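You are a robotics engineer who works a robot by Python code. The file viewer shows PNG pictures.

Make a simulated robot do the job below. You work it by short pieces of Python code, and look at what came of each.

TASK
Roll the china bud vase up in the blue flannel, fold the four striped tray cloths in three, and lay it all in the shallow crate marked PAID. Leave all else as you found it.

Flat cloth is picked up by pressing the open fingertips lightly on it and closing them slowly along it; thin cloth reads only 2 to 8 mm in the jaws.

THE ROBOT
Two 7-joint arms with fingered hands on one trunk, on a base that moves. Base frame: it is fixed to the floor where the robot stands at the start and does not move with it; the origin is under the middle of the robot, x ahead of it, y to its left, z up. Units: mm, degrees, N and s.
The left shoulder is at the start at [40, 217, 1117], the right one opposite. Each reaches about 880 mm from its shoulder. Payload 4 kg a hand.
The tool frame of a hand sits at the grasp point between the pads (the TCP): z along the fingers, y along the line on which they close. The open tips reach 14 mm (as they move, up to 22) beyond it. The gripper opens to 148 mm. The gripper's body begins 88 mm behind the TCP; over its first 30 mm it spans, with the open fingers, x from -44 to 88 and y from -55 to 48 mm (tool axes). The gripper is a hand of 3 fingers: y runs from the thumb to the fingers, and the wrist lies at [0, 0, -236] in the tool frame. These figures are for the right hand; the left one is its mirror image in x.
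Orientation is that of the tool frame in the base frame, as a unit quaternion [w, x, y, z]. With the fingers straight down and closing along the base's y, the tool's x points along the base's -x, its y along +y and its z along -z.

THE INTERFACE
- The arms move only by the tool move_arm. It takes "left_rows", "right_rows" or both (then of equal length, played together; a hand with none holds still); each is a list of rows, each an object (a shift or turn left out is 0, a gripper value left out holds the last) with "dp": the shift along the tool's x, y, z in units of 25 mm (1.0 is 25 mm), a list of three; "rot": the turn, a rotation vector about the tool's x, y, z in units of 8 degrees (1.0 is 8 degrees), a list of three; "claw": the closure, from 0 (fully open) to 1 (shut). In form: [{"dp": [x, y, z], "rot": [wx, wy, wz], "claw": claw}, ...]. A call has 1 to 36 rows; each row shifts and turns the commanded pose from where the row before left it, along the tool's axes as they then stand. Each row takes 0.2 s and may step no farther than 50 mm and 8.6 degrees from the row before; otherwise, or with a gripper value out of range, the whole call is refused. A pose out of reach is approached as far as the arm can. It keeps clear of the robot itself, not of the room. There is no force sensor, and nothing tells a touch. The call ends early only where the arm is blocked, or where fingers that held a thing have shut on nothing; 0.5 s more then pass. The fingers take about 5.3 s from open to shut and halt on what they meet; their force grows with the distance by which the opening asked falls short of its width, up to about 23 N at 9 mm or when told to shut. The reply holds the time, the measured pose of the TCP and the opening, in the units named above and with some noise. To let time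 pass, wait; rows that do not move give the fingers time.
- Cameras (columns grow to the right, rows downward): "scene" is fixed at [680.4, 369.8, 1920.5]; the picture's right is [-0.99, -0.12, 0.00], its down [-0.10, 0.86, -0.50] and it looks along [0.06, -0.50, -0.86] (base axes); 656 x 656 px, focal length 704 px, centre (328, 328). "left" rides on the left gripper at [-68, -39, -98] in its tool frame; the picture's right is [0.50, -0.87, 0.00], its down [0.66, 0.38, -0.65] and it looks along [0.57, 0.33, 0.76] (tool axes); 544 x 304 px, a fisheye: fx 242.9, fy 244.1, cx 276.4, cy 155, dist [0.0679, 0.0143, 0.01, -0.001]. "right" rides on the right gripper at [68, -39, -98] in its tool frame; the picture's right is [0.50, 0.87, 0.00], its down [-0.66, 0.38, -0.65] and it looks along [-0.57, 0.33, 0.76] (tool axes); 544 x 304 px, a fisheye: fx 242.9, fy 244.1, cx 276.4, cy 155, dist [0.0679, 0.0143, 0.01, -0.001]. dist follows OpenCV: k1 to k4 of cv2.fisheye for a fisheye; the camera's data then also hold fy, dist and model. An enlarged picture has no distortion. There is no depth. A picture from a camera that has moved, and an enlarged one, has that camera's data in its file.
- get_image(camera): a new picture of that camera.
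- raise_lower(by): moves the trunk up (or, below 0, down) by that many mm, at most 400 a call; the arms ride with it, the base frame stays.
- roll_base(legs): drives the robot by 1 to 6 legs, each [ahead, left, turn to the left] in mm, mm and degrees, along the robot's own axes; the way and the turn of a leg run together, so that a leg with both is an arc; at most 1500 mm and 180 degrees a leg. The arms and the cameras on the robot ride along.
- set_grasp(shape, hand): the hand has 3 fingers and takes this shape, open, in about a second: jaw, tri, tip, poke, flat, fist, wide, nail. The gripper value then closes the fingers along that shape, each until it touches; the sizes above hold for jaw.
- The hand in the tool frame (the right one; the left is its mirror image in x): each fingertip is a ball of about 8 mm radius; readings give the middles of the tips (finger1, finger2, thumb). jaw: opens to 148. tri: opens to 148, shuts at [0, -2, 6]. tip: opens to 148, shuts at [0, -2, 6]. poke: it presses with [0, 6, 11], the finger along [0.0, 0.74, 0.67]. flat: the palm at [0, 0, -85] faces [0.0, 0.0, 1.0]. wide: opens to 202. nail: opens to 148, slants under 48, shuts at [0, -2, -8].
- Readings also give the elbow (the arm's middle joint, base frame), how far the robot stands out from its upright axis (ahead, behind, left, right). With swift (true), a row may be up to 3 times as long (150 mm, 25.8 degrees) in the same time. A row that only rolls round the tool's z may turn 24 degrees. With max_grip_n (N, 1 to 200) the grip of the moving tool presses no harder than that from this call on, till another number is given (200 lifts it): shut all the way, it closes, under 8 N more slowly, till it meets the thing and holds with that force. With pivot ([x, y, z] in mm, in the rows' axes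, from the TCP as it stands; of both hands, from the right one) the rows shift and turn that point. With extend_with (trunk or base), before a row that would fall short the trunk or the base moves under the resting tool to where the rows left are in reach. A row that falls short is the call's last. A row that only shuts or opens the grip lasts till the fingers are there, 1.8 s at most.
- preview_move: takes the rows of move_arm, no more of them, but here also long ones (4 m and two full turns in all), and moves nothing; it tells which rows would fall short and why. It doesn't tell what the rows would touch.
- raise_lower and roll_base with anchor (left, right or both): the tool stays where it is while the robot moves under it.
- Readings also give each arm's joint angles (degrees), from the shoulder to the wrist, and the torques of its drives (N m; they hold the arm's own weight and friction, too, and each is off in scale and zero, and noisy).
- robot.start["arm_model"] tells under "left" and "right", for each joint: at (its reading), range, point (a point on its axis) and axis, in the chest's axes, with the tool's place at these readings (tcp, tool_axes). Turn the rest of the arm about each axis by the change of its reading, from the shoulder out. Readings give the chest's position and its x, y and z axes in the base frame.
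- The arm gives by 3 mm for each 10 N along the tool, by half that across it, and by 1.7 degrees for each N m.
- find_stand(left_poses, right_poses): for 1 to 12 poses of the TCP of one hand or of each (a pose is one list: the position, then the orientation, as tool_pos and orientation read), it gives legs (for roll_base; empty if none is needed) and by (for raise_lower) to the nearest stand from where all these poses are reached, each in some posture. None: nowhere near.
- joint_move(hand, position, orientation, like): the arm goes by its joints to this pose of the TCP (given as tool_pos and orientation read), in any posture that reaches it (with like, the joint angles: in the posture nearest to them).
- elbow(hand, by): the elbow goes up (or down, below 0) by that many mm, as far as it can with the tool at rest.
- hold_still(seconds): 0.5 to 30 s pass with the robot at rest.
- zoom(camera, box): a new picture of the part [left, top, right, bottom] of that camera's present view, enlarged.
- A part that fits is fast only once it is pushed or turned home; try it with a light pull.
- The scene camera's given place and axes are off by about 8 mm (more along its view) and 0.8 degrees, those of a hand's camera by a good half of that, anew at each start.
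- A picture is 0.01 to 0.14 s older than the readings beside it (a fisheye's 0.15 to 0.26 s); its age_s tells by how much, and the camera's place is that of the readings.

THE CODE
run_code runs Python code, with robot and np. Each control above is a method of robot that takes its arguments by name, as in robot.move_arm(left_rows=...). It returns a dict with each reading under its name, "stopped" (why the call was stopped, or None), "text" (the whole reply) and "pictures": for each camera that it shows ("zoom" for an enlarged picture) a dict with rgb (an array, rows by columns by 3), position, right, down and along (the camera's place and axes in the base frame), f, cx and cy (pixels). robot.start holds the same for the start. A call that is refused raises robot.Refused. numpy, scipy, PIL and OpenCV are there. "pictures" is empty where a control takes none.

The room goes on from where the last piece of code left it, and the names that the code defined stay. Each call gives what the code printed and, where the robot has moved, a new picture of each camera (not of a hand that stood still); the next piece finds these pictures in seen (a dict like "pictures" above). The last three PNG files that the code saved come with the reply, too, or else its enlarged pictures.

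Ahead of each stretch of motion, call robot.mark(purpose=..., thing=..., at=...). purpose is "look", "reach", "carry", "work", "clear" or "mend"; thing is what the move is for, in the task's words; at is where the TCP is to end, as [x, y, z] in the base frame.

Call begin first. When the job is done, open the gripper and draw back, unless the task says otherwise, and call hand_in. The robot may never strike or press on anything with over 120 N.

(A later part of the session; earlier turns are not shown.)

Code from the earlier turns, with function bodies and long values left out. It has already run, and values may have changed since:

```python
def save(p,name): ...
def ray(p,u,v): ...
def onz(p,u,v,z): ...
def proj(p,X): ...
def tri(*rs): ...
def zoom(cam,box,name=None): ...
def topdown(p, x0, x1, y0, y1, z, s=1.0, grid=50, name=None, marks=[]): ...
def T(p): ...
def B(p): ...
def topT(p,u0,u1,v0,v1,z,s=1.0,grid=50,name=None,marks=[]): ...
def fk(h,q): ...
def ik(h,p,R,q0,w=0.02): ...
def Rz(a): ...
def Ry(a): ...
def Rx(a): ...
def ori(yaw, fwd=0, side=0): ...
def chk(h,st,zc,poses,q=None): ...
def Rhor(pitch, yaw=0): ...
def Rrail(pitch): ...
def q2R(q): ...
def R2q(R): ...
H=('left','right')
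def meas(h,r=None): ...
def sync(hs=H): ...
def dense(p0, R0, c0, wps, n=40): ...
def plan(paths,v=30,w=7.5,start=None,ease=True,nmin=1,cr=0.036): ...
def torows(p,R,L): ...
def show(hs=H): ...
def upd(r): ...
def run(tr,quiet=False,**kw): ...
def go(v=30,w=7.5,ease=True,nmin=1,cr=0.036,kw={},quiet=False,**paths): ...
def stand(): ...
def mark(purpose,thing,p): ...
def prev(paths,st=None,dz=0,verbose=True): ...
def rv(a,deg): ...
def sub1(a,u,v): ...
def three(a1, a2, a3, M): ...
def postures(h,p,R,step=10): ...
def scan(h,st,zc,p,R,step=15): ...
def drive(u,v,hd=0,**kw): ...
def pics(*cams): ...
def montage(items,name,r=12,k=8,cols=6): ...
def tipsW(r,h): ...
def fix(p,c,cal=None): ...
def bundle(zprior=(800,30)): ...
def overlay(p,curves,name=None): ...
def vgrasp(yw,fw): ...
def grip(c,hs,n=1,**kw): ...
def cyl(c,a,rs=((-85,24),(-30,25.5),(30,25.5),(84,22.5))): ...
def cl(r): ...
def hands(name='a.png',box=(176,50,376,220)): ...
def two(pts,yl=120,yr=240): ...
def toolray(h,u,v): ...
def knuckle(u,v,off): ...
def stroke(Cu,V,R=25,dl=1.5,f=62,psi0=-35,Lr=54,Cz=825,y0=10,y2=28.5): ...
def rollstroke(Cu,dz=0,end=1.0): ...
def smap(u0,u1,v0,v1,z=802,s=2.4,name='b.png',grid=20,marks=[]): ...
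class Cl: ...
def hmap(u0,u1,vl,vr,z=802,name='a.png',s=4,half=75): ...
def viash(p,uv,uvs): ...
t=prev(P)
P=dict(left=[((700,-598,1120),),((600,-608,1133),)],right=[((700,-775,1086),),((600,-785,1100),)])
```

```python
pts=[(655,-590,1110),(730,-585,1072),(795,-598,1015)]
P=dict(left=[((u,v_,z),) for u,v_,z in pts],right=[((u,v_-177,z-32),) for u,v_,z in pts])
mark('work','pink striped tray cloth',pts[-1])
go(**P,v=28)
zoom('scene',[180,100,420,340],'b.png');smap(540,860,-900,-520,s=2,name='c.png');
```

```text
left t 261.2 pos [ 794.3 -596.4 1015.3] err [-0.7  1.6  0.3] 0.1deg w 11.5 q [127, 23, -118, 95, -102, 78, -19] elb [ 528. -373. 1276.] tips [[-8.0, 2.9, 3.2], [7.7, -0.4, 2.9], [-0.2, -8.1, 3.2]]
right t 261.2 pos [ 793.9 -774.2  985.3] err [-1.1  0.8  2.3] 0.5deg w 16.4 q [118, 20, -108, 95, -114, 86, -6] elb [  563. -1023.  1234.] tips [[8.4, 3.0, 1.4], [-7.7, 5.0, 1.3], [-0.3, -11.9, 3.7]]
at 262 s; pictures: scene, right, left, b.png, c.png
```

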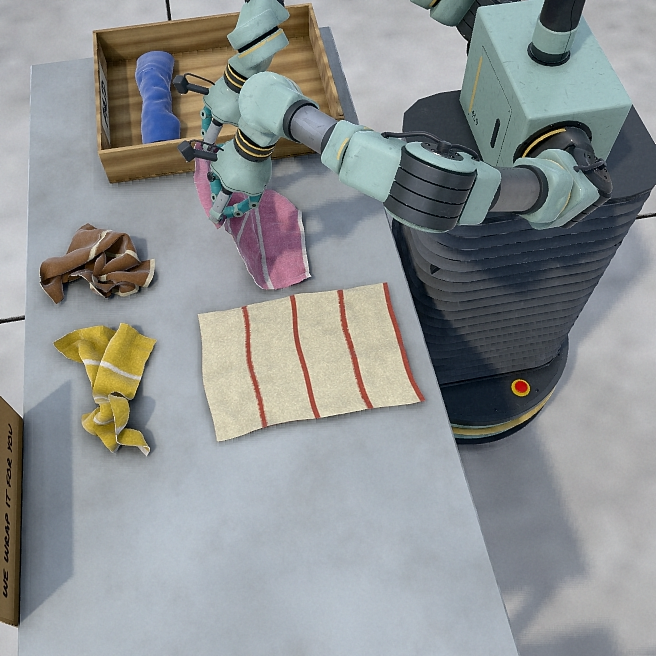

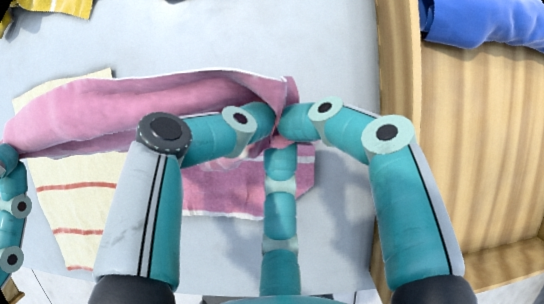

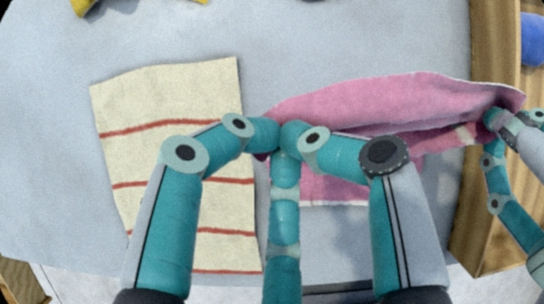

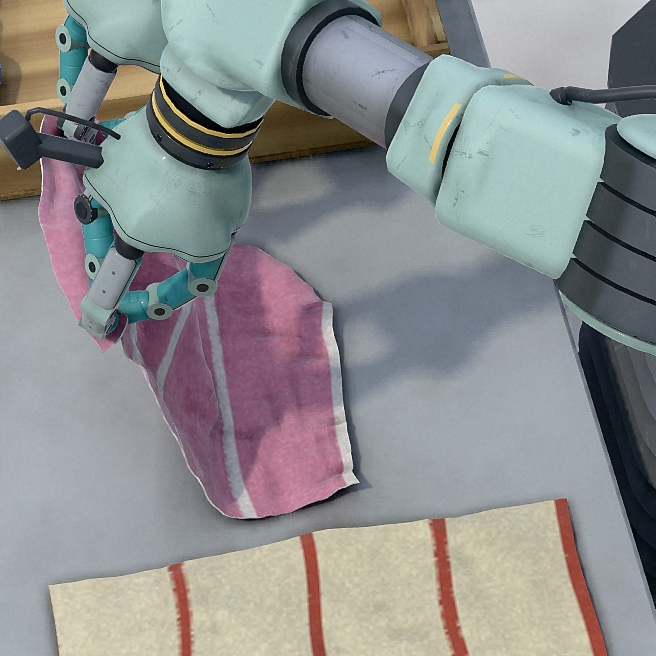

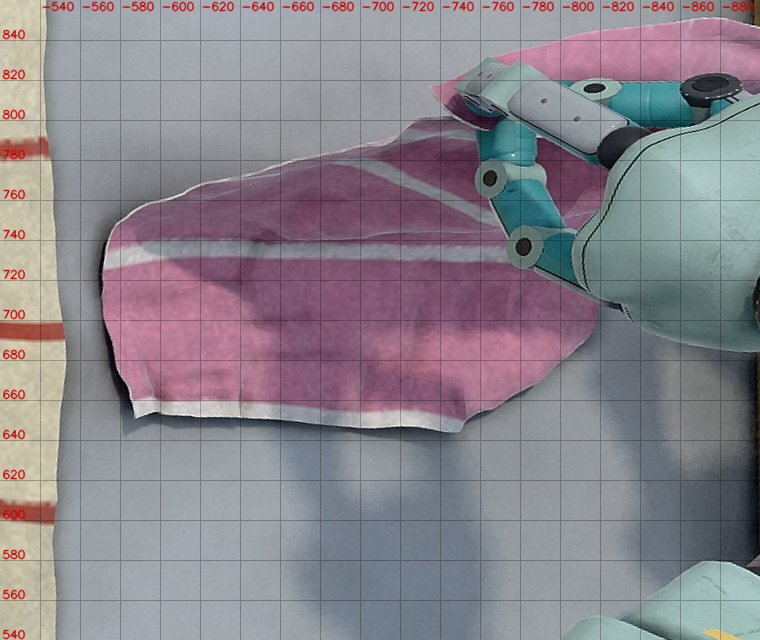

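```python
mark('mend','pink striped tray cloth',(680,-605,1012))
def pk(pts,dv=177,dz=-32,yl=116,yr=235):
    return dict(left=[((u,v_,z),ori(yl,f)) for u,v_,z,f in pts],right=[((u,v_-dv,z+dz),ori(yr,f)) for u,v_,z,f in pts])
P=pk([(660,-603,1100,24),(520,-606,1135,20),(425,-606,1135,15),(420,-606,1045,12),(520,-606,1030,15),(620,-606,1020,18),(680,-606,1012,20)])
t=prev(P,(110,-709))
if 'every' in t:
    drive(110,-709)
    go(**{h:P[h][:4] for h in H},v=[25,25,20,20])
    zoom('scene',[260,60,480,320],'b.png');hands('a.png',(72,0,472,304))
```

```text
every row is in reach
stand [ 111.6 -707.8    0.3] [640.0, 280.0, 410.0, 380.0]
left t 268.4 pos [ 418.  -606.  1045.8] err [-2.   0.   0.8] 0.3deg w 11.5 q [145, 30, -103, 135, -82, 86, 6] elb [ 347. -335. 1344.] tips [[-8.0, 2.9, 3.2], [7.7, -0.4, 2.9], [-0.2, -8.1, 3.2]]
right t 268.4 pos [ 418.4 -782.4 1014.6] err [-1.6  0.6  1.6] 0.3deg w 16.4 q [129, 25, -91, 136, -94, 96, 25] elb [  420. -1054.  1295.] tips [[8.4, 3.0, 1.4], [-7.7, 5.0, 1.3], [-0.3, -11.9, 3.7]]
at 269 s; pictures: scene, right, left, b.png, a.png
```

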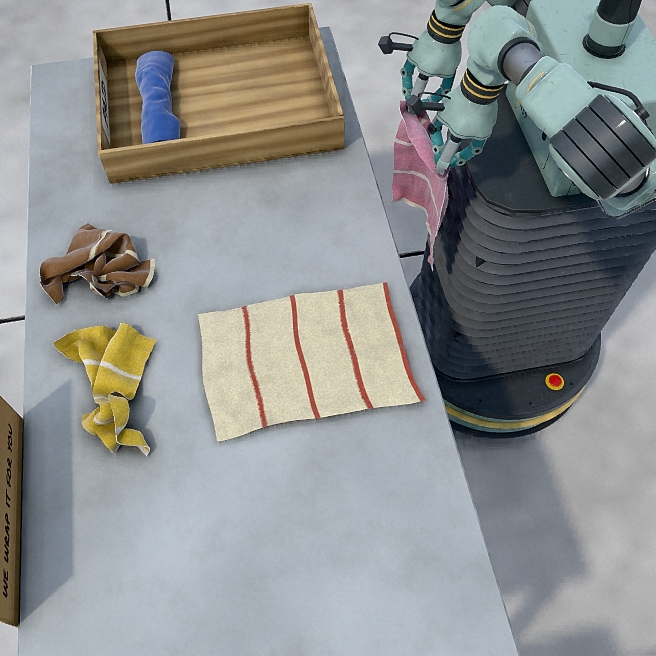

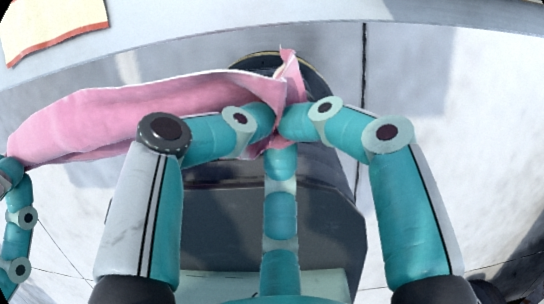

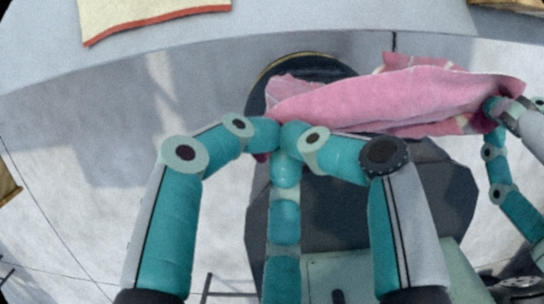

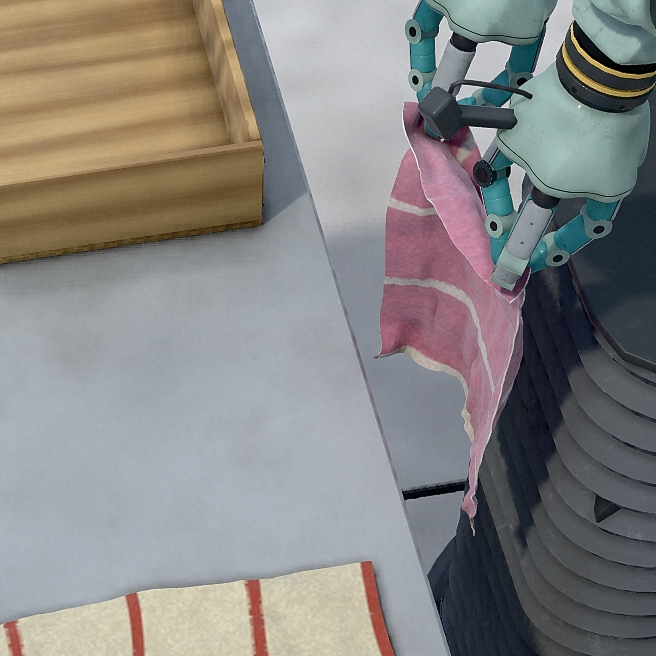

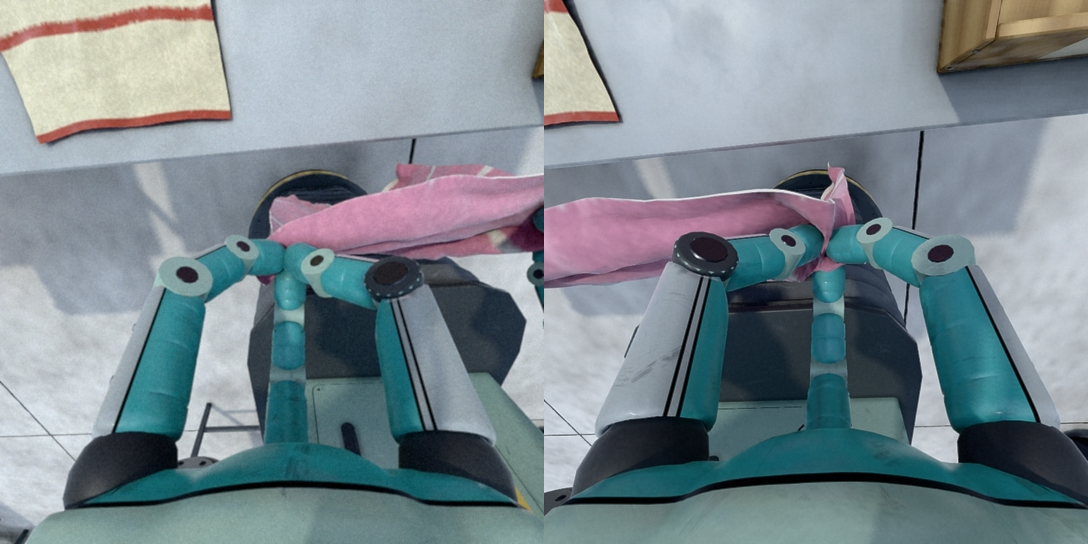

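```python
P=pk([(440,-612,1040,12),(485,-565,1030,14),(550,-575,1022,16)])
go(**P,v=14)
zoom('scene',[260,100,480,320],'b.png');hands('a.png',(72,0,472,304))
```

```text
left t 272.1 pos [ 548.9 -574.6 1022.1] err [-1.1  0.4  0.1] 0.4deg w 11.5 q [137, 32, -116, 120, -94, 84, -10] elb [ 379. -318. 1305.] tips [[-8.0, 2.9, 3.2], [7.7, -0.4, 2.9], [-0.2, -8.1, 3.2]]
right t 272.1 pos [ 548.  -751.   991.4] err [-2.   1.   1.4] 0.3deg w 16.4 q [124, 21, -102, 117, -105, 93, 10] elb [  450. -1026.  1267.] tips [[8.4, 3.0, 1.4], [-7.4, 4.7, 1.5], [-0.2, -10.5, 3.2]]
at 272 s; pictures: scene, right, left, b.png, a.png
```

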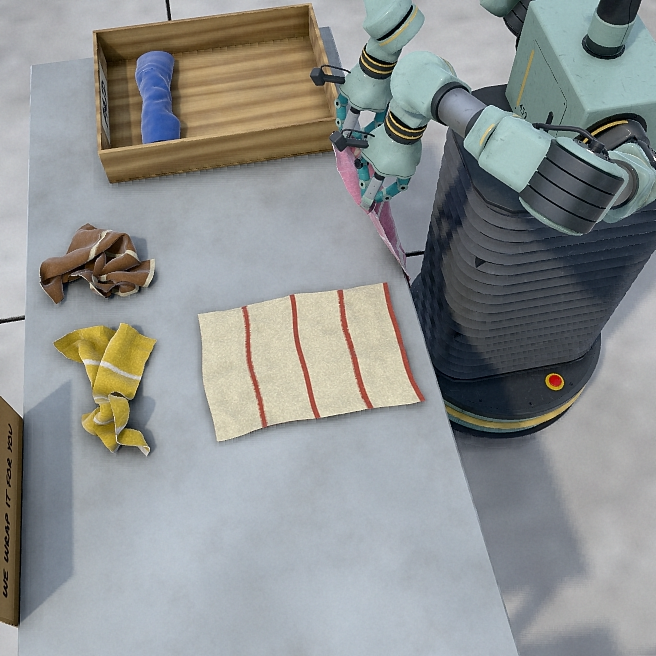

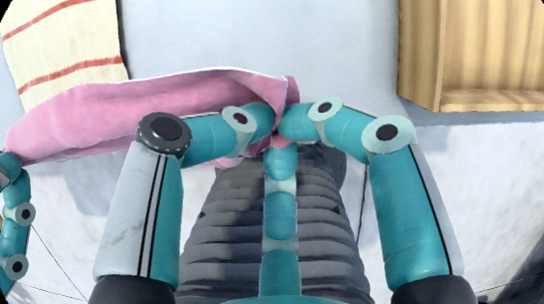

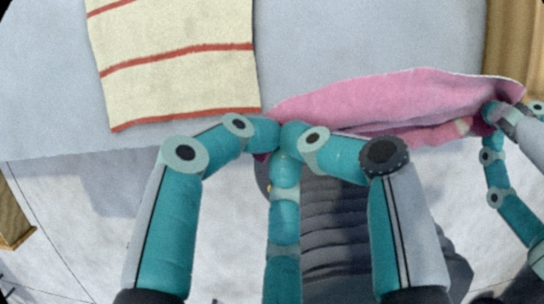

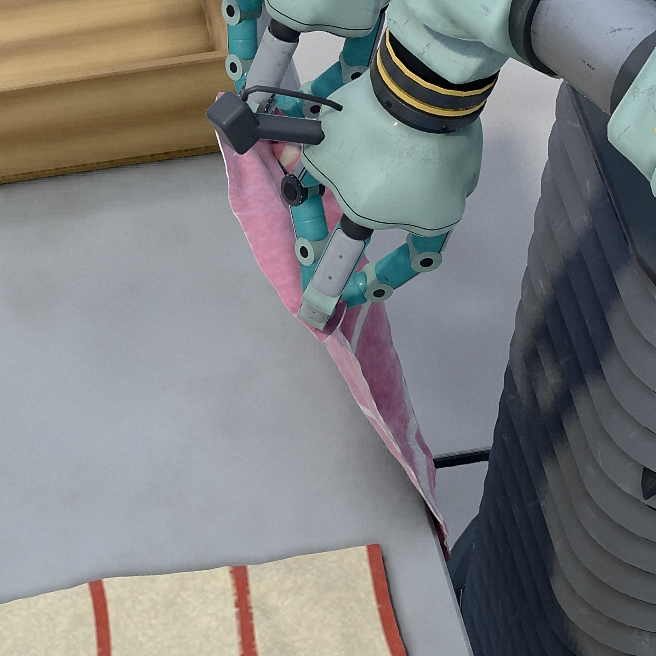

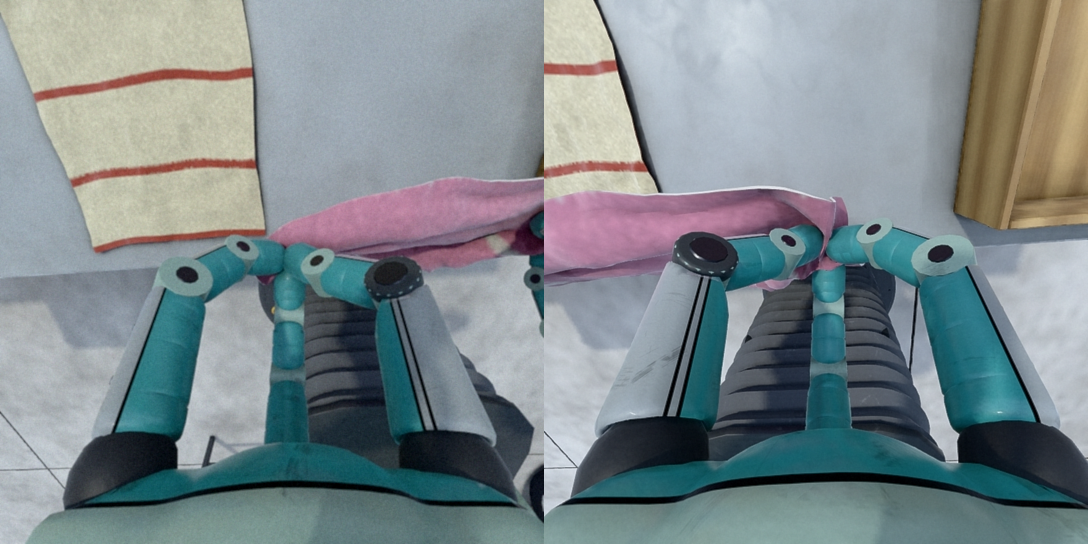

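```python
P=pk([(620,-592,1012,18),(680,-604,1005,20)])
go(**P,v=14)
zoom('scene',[240,100,460,320],'b.png');smap(440,760,-900,-520,s=2,name='c.png');
```

```text
left t 275.1 pos [ 678.5 -603.3 1005.1] err [-1.5  0.7  0.1] 0.2deg w 11.5 q [127, 22, -118, 96, -98, 81, -21] elb [ 436. -376. 1276.] tips [[-8.0, 2.9, 3.2], [7.7, -0.4, 2.9], [-0.2, -8.1, 3.2]]
right t 275.1 pos [ 678.  -780.5  974.6] err [-2.   0.5  1.6] 0.3deg w 16.4 q [118, 21, -109, 96, -109, 87, -7] elb [  468. -1028.  1235.] tips [[8.4, 3.0, 1.4], [-7.4, 4.7, 1.5], [0.7, -11.9, 3.3]]
at 276 s; pictures: scene, right, left, b.png, c.png
```

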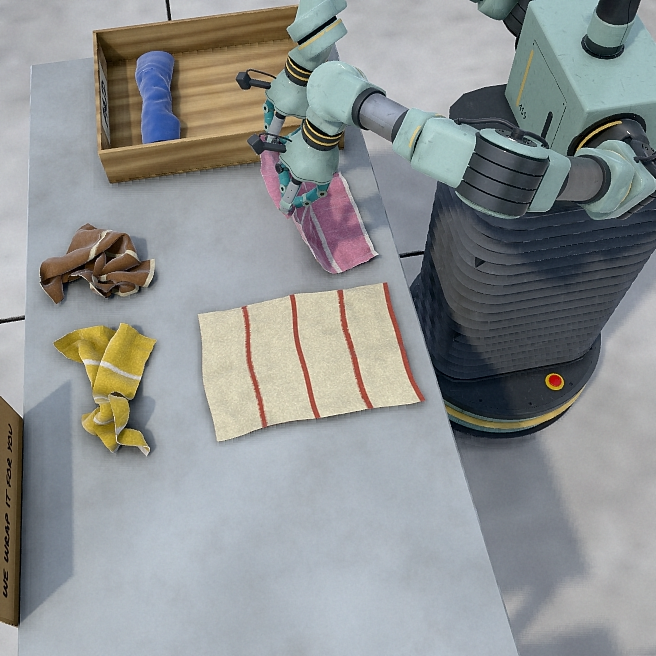

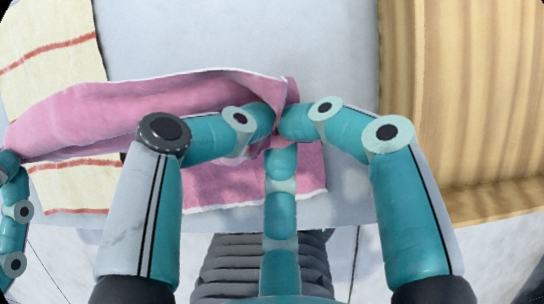

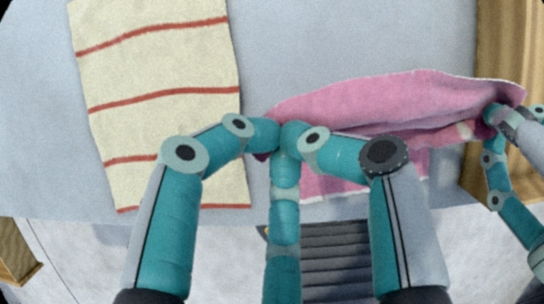

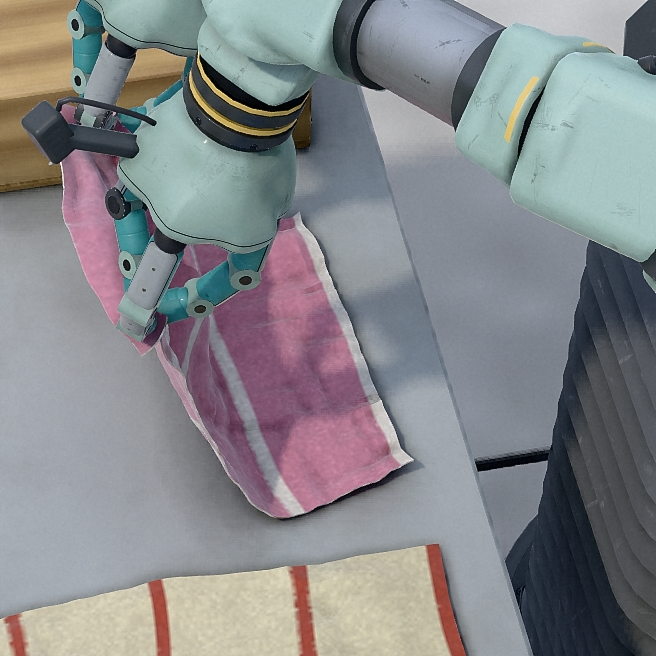

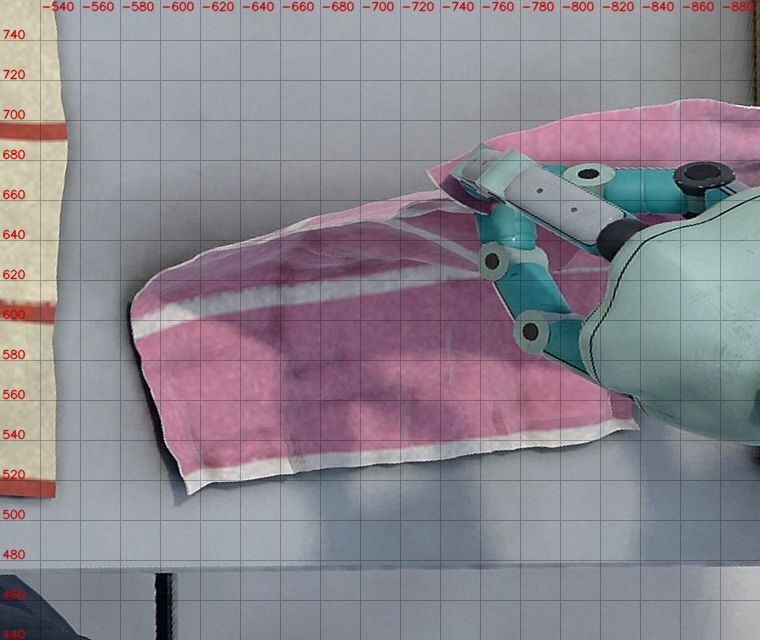

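```python
C=Cl((530,-727),7.5)
def zz_(pts,bl=104,br=-73,yl=112,yr=240):
    return dict(left=[(C.p(a,bl,z),C.R@ori(yl,f)) for a,z,a2,z2,f in pts],right=[(C.p(a2,br,z2),C.R@ori(yr,f)) for a,z,a2,z2,f in pts])
mark('work','pink striped tray cloth',C.p(0,104,907))
P=zz_([(122,1005,122,973,14),(60,962,60,930,6),(0,907,0,875,0)])
t=prev(P)
if 'every' in t:
    go(**P,v=14)
    zoom('scene',[260,140,440,320],'b.png');smap(440,760,-900,-520,s=2,name='c.png');hands('a.png',(72,0,472,304))
```

```text
every row is in reach
left t 279.3 pos [ 515.4 -624.2  907.6] err [-1.1 -0.3  0.6] 0.2deg w 11.5 q [121, 24, -116, 118, -92, 80, 1] elb [ 453. -369. 1243.] tips [[-8.0, 2.9, 3.2], [7.7, -0.4, 2.9], [-0.2, -8.1, 3.2]]
right t 279.3 pos [ 538.4 -799.2  875.7] err [-1.1  0.1  0.7] 0.3deg w 16.4 q [110, 27, -110, 115, -103, 87, -9] elb [  475. -1063.  1187.] tips [[8.4, 3.0, 1.4], [-7.4, 4.7, 1.5], [0.7, -11.9, 3.3]]
at 279 s; pictures: scene, right, left, b.png, c.png, a.png
```

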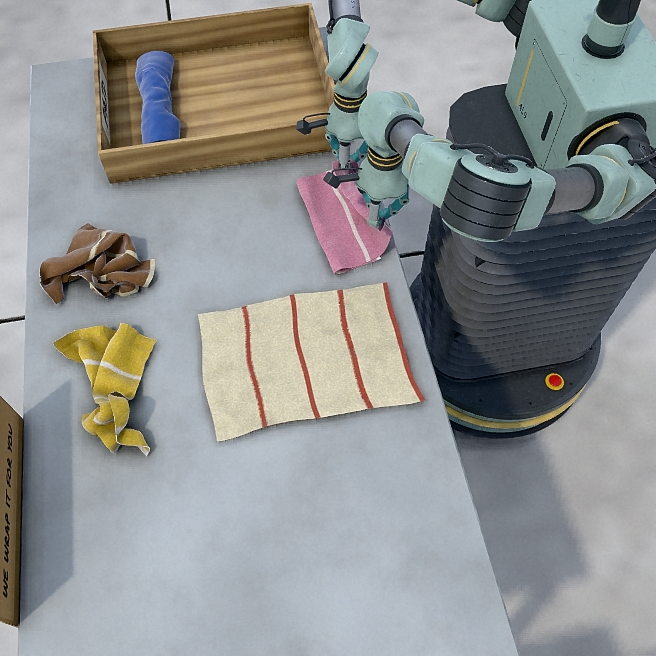

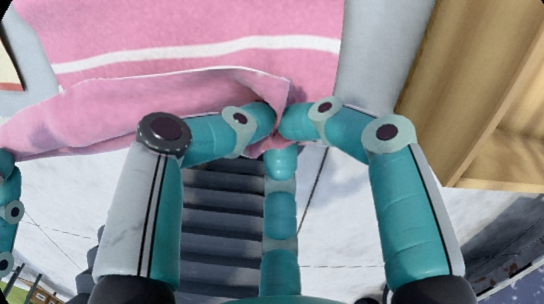

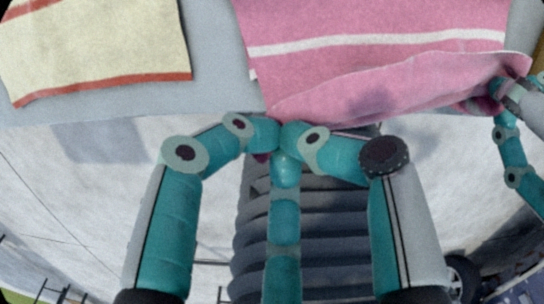

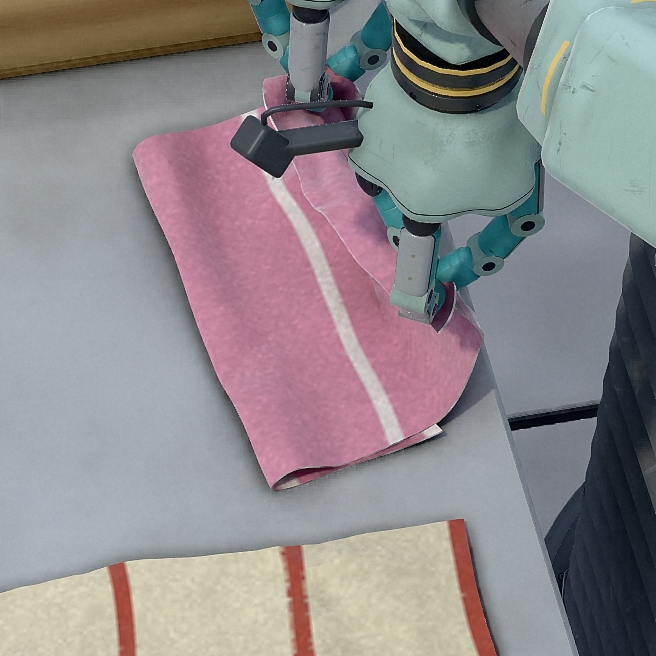

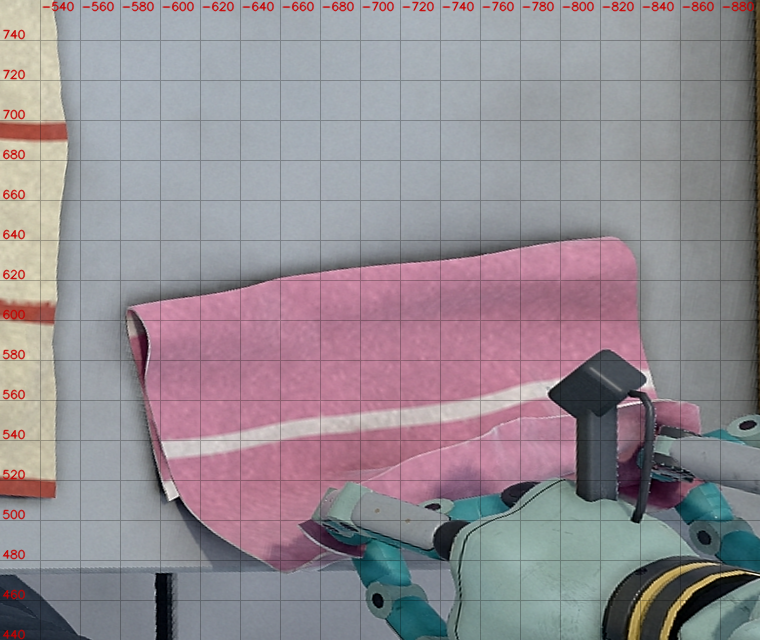

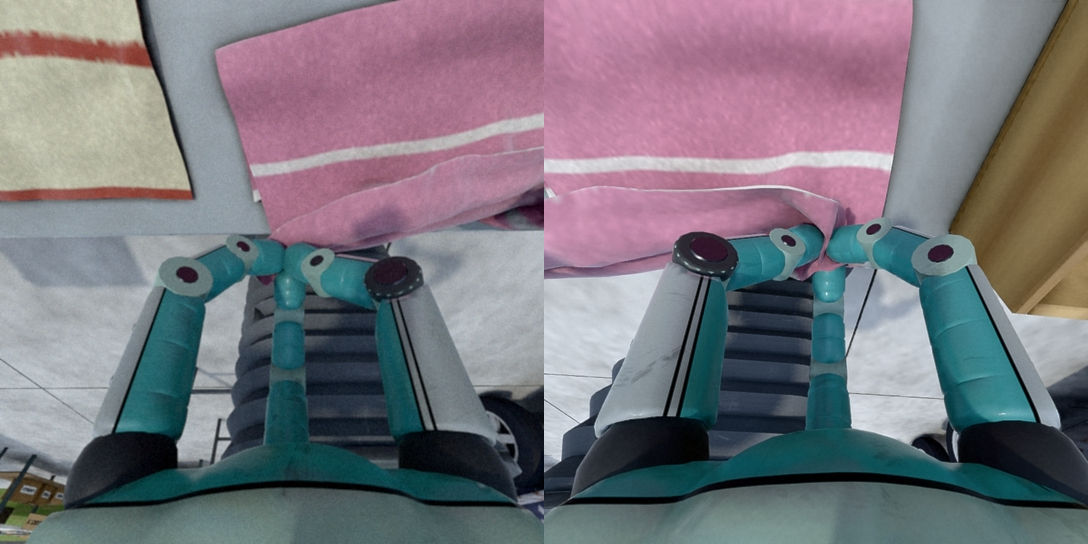

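```python
mark('mend','pink striped tray cloth',C.p(-18,104,876))
P=zz_([(60,965,60,933,6),(115,1004,115,972,12),(143,985,143,953,14),(125,981,125,949,12),(60,940,60,908,6),(-18,877,-18,846,0)])
t=prev(P)
if 'every' in t:
    go(**P,v=16)
    zoom('scene',[260,140,440,320],'b.png');smap(440,760,-900,-520,s=2,name='c.png')
```

```text
every row is in reach
left t 285.1 pos [ 497.9 -626.8  876.8] err [-0.7 -0.6 -0.2] 0.3deg w 11.5 q [118, 23, -116, 123, -97, 76, 8] elb [ 465. -372. 1226.] tips [[-8.0, 2.9, 3.2], [7.7, 1.2, 3.7], [-0.2, -8.1, 3.2]]
right t 285.1 pos [ 520.9 -801.1  846.1] err [-0.8  0.7  0.1] 0.2deg w 16.4 q [108, 27, -111, 120, -107, 85, -3] elb [  480. -1065.  1170.] tips [[8.4, 3.0, 1.4], [-7.4, 4.7, 1.5], [0.7, -11.9, 3.3]]
at 285 s; pictures: scene, right, left, b.png, c.png
```

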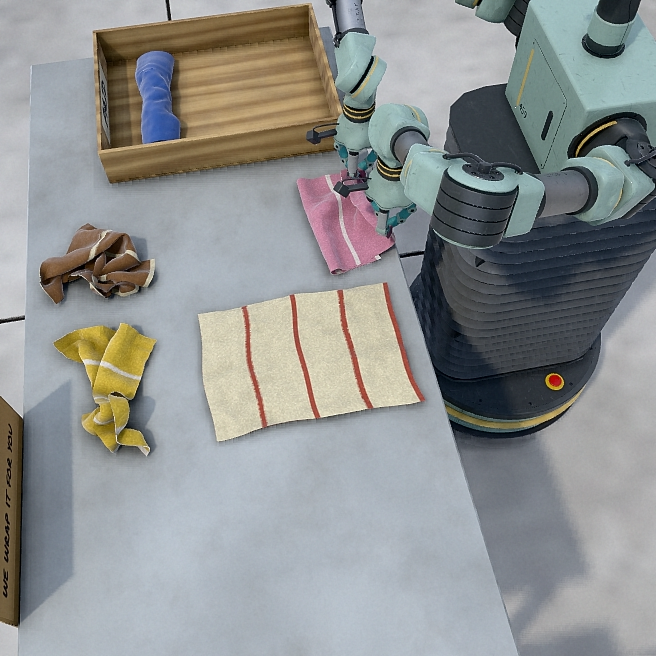

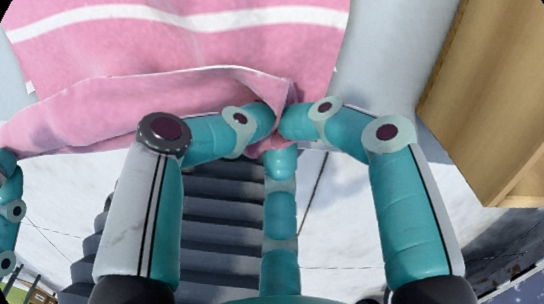

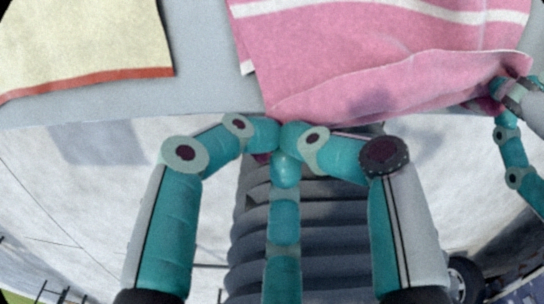

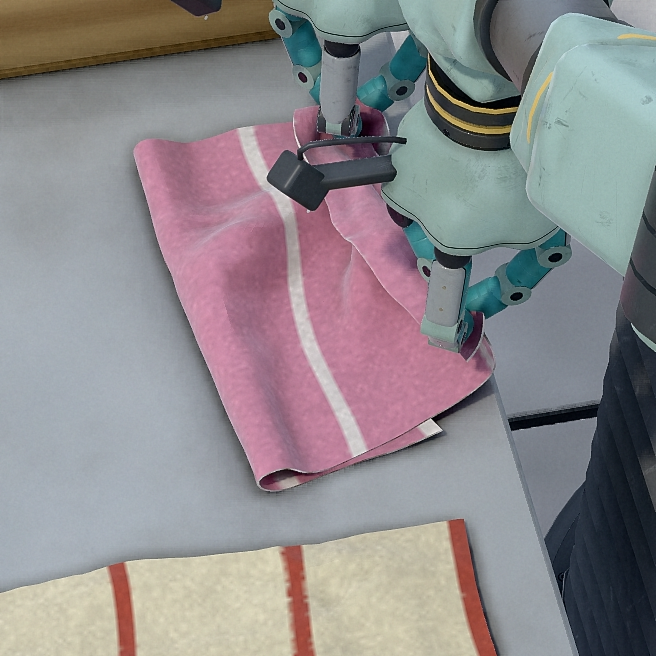

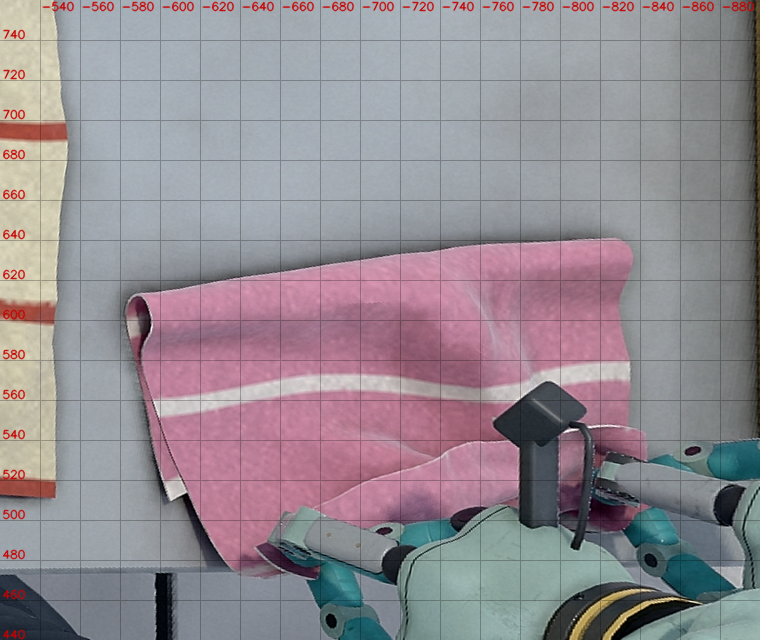

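```python
mark('work','pink striped tray cloth',C.p(72,104,824))
P=zz_([(-26,874,-28,846,0),(22,866,8,846,0),(55,846,30,836,-4),(74,825,44,825,-4)],yl=108,yr=255)
go(**P,v=11)
zoom('scene',[260,140,440,320],'b.png');hands('a.png',(72,0,472,304))
```

```text
left t 288.6 pos [ 589.3 -614.1  825. ] err [-0.5  0.1  0. ] 0.3deg w 11.5 q [109, 21, -121, 100, -92, 76, -17] elb [ 486. -384. 1178.] tips [[-8.0, 2.9, 3.2], [7.7, 1.2, 3.7], [-0.2, -8.1, 3.2]]
right t 288.6 pos [ 582.3 -792.9  825.2] err [-0.8  0.8  0.2] 0.2deg w 16.4 q [105, 22, -115, 101, -99, 84, -34] elb [  495. -1034.  1157.] tips [[8.4, 3.0, 1.4], [-7.4, 4.7, 1.5], [0.0, -11.0, 2.5]]
at 289 s; pictures: scene, right, left, b.png, a.png
```

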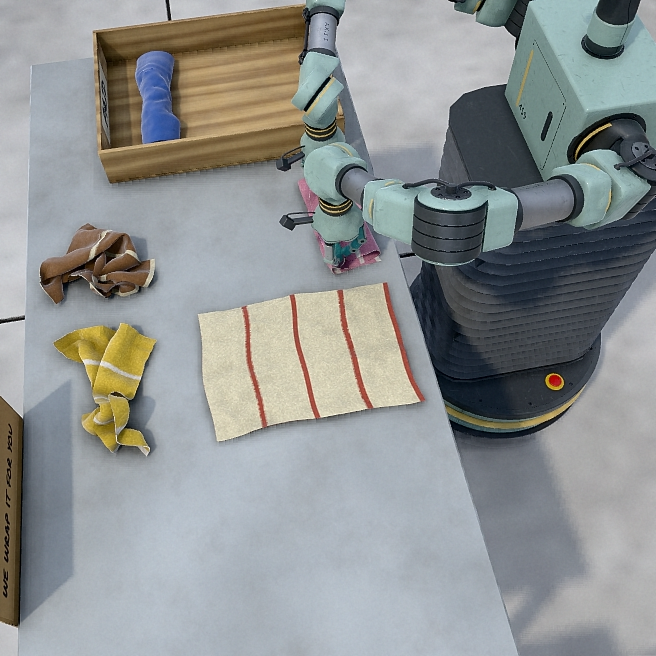

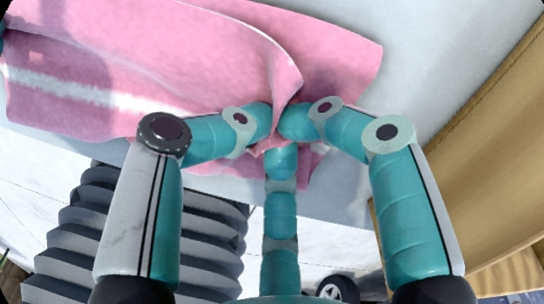

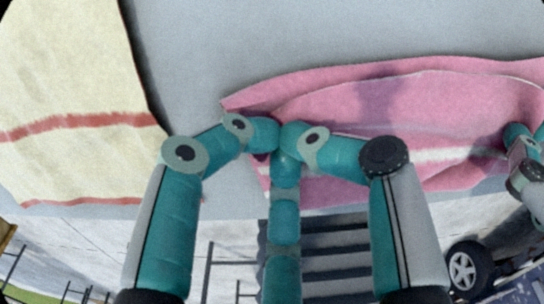

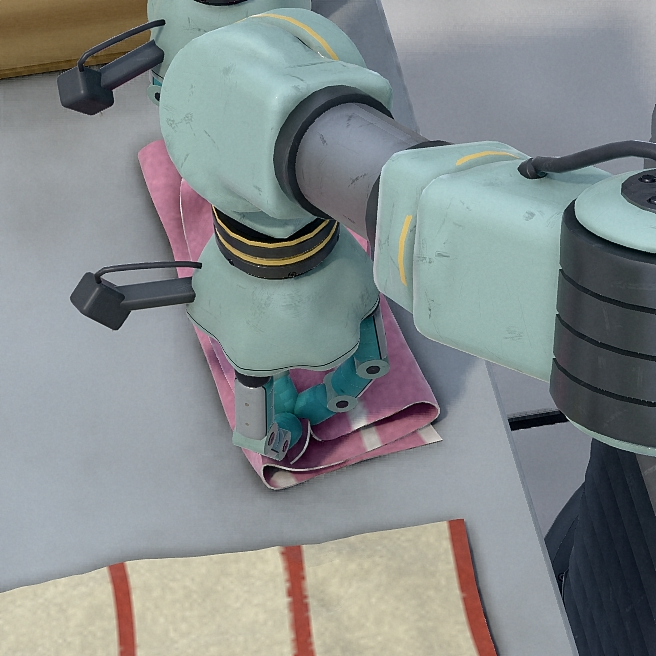

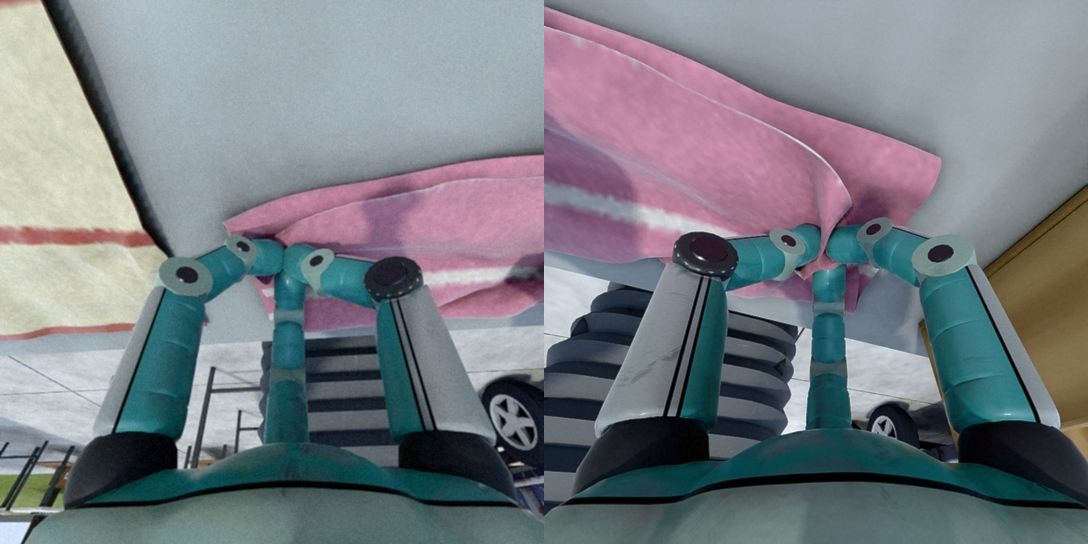

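```python
go(left=[(C.p(84,104,819),)],right=[(C.p(58,-73,819),)],v=6)
mark('clear','pink striped tray cloth',C.p(95,112,850))
go(left=[(C.p(90,110,818),None,cl(26))],right=[(C.p(68,-82,818),None,cl(34))],cr=0.035,ease=False)
hands('a.png',(72,0,472,304))
go(left=[(C.p(100,112,862),)],right=[(C.p(90,-90,862),)],v=12)
zoom('scene',[260,140,440,320],'b.png');hmap(490,680,-620,-800,z=808,s=3,half=100,name='c.png')
```

```text
left t 290.1 pos [ 599.5 -613.1  819.2] err [-0.2 -0.2  0.2] 0.3deg w 11.5 q [108, 21, -122, 98, -92, 76, -19] elb [ 489. -387. 1172.] tips [[-8.0, 2.9, 3.2], [7.7, 1.2, 3.7], [-0.2, -8.1, 3.2]]
right t 290.1 pos [ 596.6 -791.3  819.8] err [-0.5  0.5  0.8] 0.2deg w 16.4 q [104, 21, -115, 97, -99, 84, -37] elb [  498. -1027.  1152.] tips [[8.4, 3.0, 1.4], [-7.4, 4.7, 1.5], [0.0, -11.0, 2.5]]
left t 292.8 pos [ 605.  -607.2  818.6] err [ 0.2 -1.   0.6] 0.4deg w 37.8 q [108, 21, -122, 97, -92, 77, -21] elb [ 488. -384. 1171.] tips [[-24.7, 14.2, 6.2], [22.0, 13.0, 6.4], [0.2, -26.0, 6.1]]
right t 292.8 pos [ 607.8 -799.9  818.5] err [-0.3 -0.5  0.5] 0.2deg w 52.1 q [104, 21, -116, 95, -99, 84, -40] elb [  497. -1030.  1150.] tips [[29.0, 16.1, 5.2], [-29.7, 16.5, 5.4], [-0.1, -34.0, 6.7]]
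left t 294.8 pos [ 614.6 -603.2  861.5] err [ 0.  -0.3 -0.5] 0.3deg w 36.0 q [112, 22, -121, 94, -89, 82, -26] elb [ 479. -382. 1195.] tips [[-23.4, 13.3, 6.5], [22.0, 13.0, 6.4], [0.2, -26.0, 6.1]]
right t 294.8 pos [ 630.5 -804.4  862.9] err [-0.4  0.1  0.9] 0.2deg w 51.8 q [108, 20, -115, 89, -95, 90, -48] elb [  492. -1026.  1175.] tips [[29.6, 16.9, 5.4], [-29.7, 16.5, 5.4], [-0.1, -34.0, 6.7]]
at 295 s; pictures: scene, right, left, a.png, b.png, c.png
```

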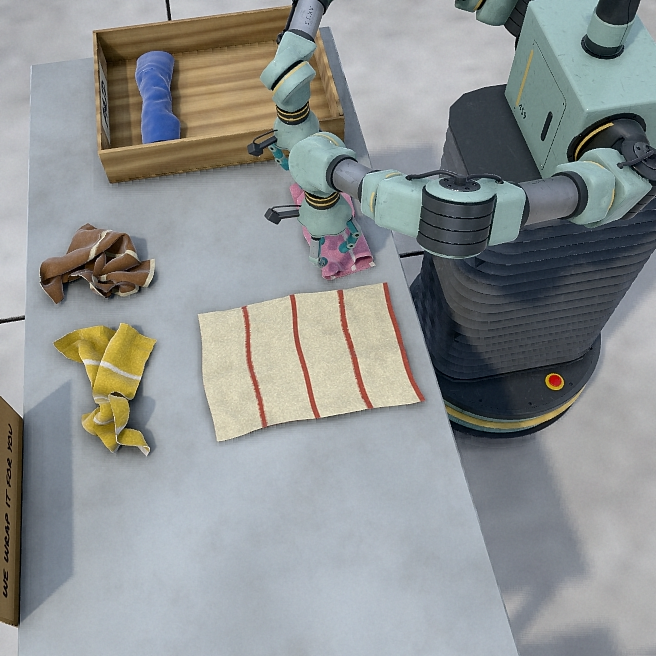

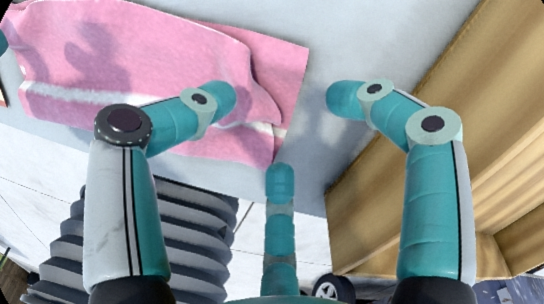

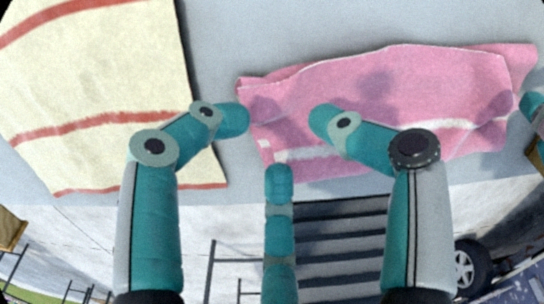

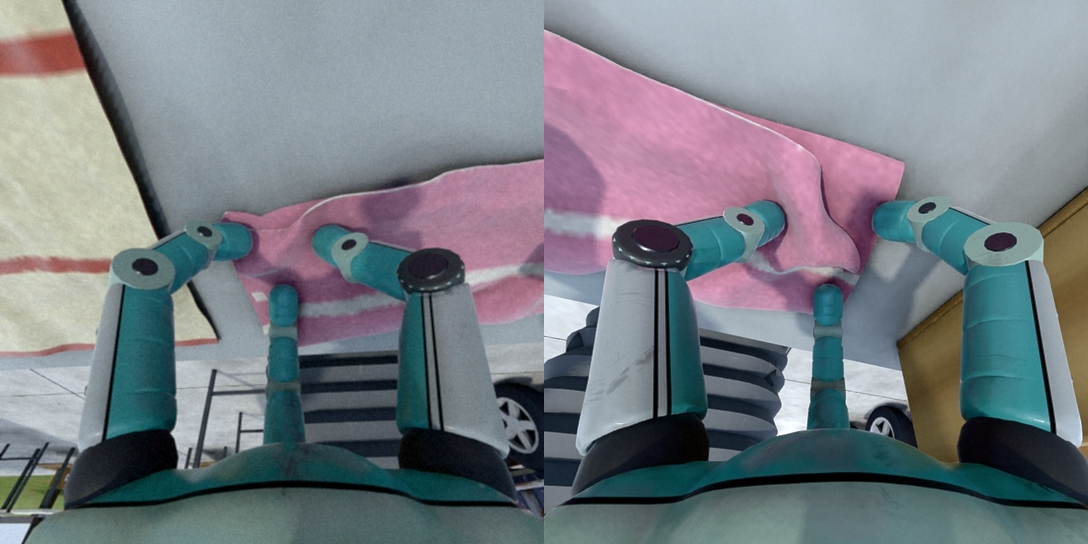

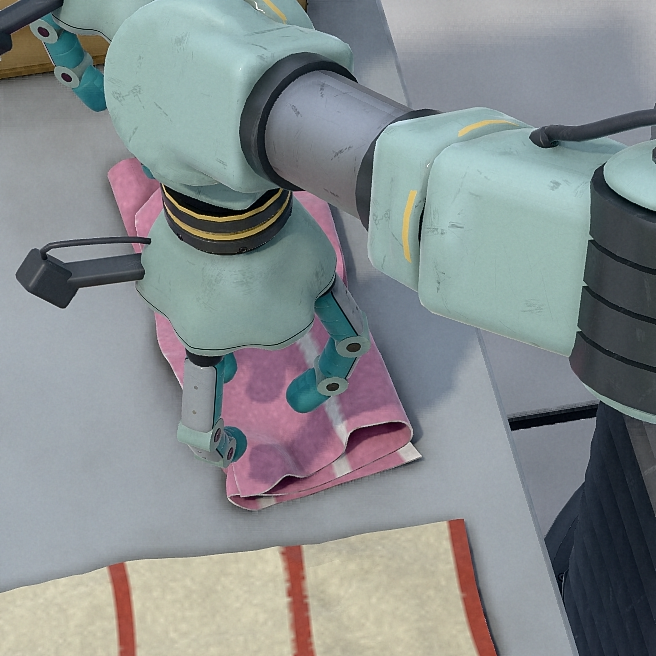

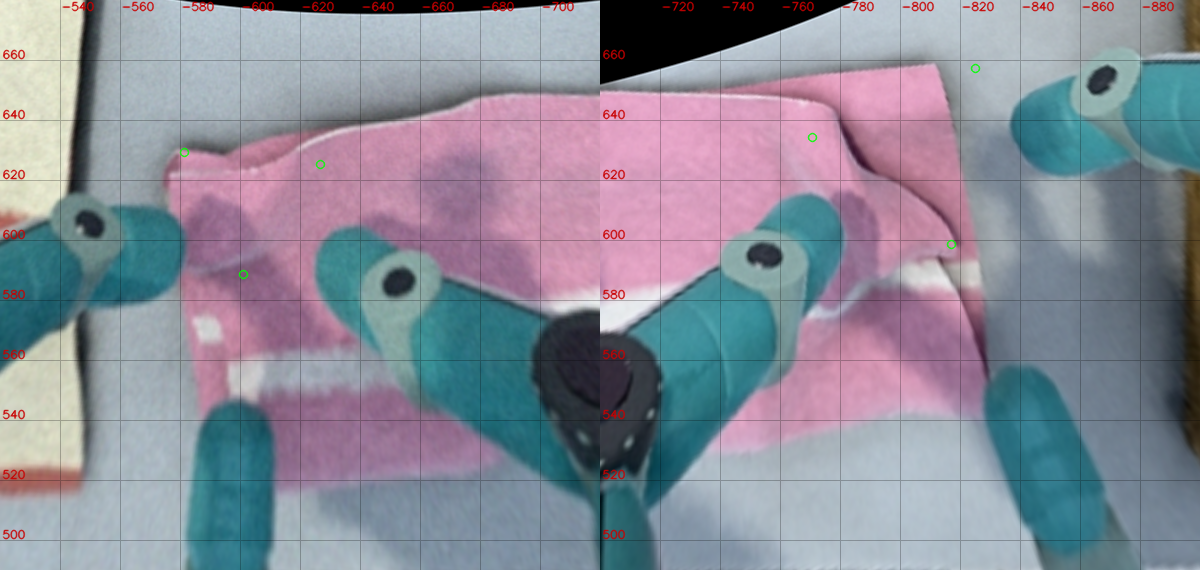

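```python
C=Cl((644,-687),7)
mark('reach','pink striped tray cloth',C.p(-23,77,813))
P=C.two([(-2,77,836,120,0,29),(-3,77,812.3,120,0,29)])
t=prev(P)
if 'every' in t:
    go(**P,v=[12,7])
    hmap(560,700,-612,-764,z=806,name='c.png')
    go(**C.two([(-23,77,812.3,120,0,8)]),cr=0.03,ease=False)
    hands('a.png',(126,0,426,250))
```

```text
every row is in reach
left t 297.3 pos [ 631.5 -612.1  815.4] err [-0.1 -1.2  3.1] 0.1deg w 40.9 q [107, 19, -122, 93, -95, 76, -9] elb [ 493. -394. 1167.] tips [[-24.4, 14.1, 6.0], [22.4, 13.5, 5.1], [-0.2, -27.4, 6.1]]
right t 297.3 pos [ 649.1 -763.7  815.8] err [-1.3  0.1  3.5] 0.3deg w 41.6 q [102, 15, -114, 85, -100, 84, -26] elb [ 509. -991. 1140.] tips [[25.4, 13.7, 6.2], [-23.9, 12.8, 4.7], [-0.3, -28.9, 5.5]]
left t 299.8 pos [ 612.6 -613.5  813.7] err [ 0.8 -0.1  1.4] 0.3deg w 14.3 q [108, 20, -122, 98, -97, 74, -4] elb [ 490. -388. 1170.] tips [[-6.0, 0.7, 1.0], [9.4, 4.7, 1.3], [-1.0, -8.9, 3.2]]
right t 299.8 pos [ 630.6 -765.7  814.1] err [0.  0.5 1.8] 0.2deg w 16.1 q [103, 16, -114, 91, -101, 83, -21] elb [  506. -1002.  1143.] tips [[6.7, 2.9, 1.6], [-8.4, 3.4, 1.9], [0.4, -8.6, 3.2]]
at 300 s; pictures: scene, right, left, c.png, a.png
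```

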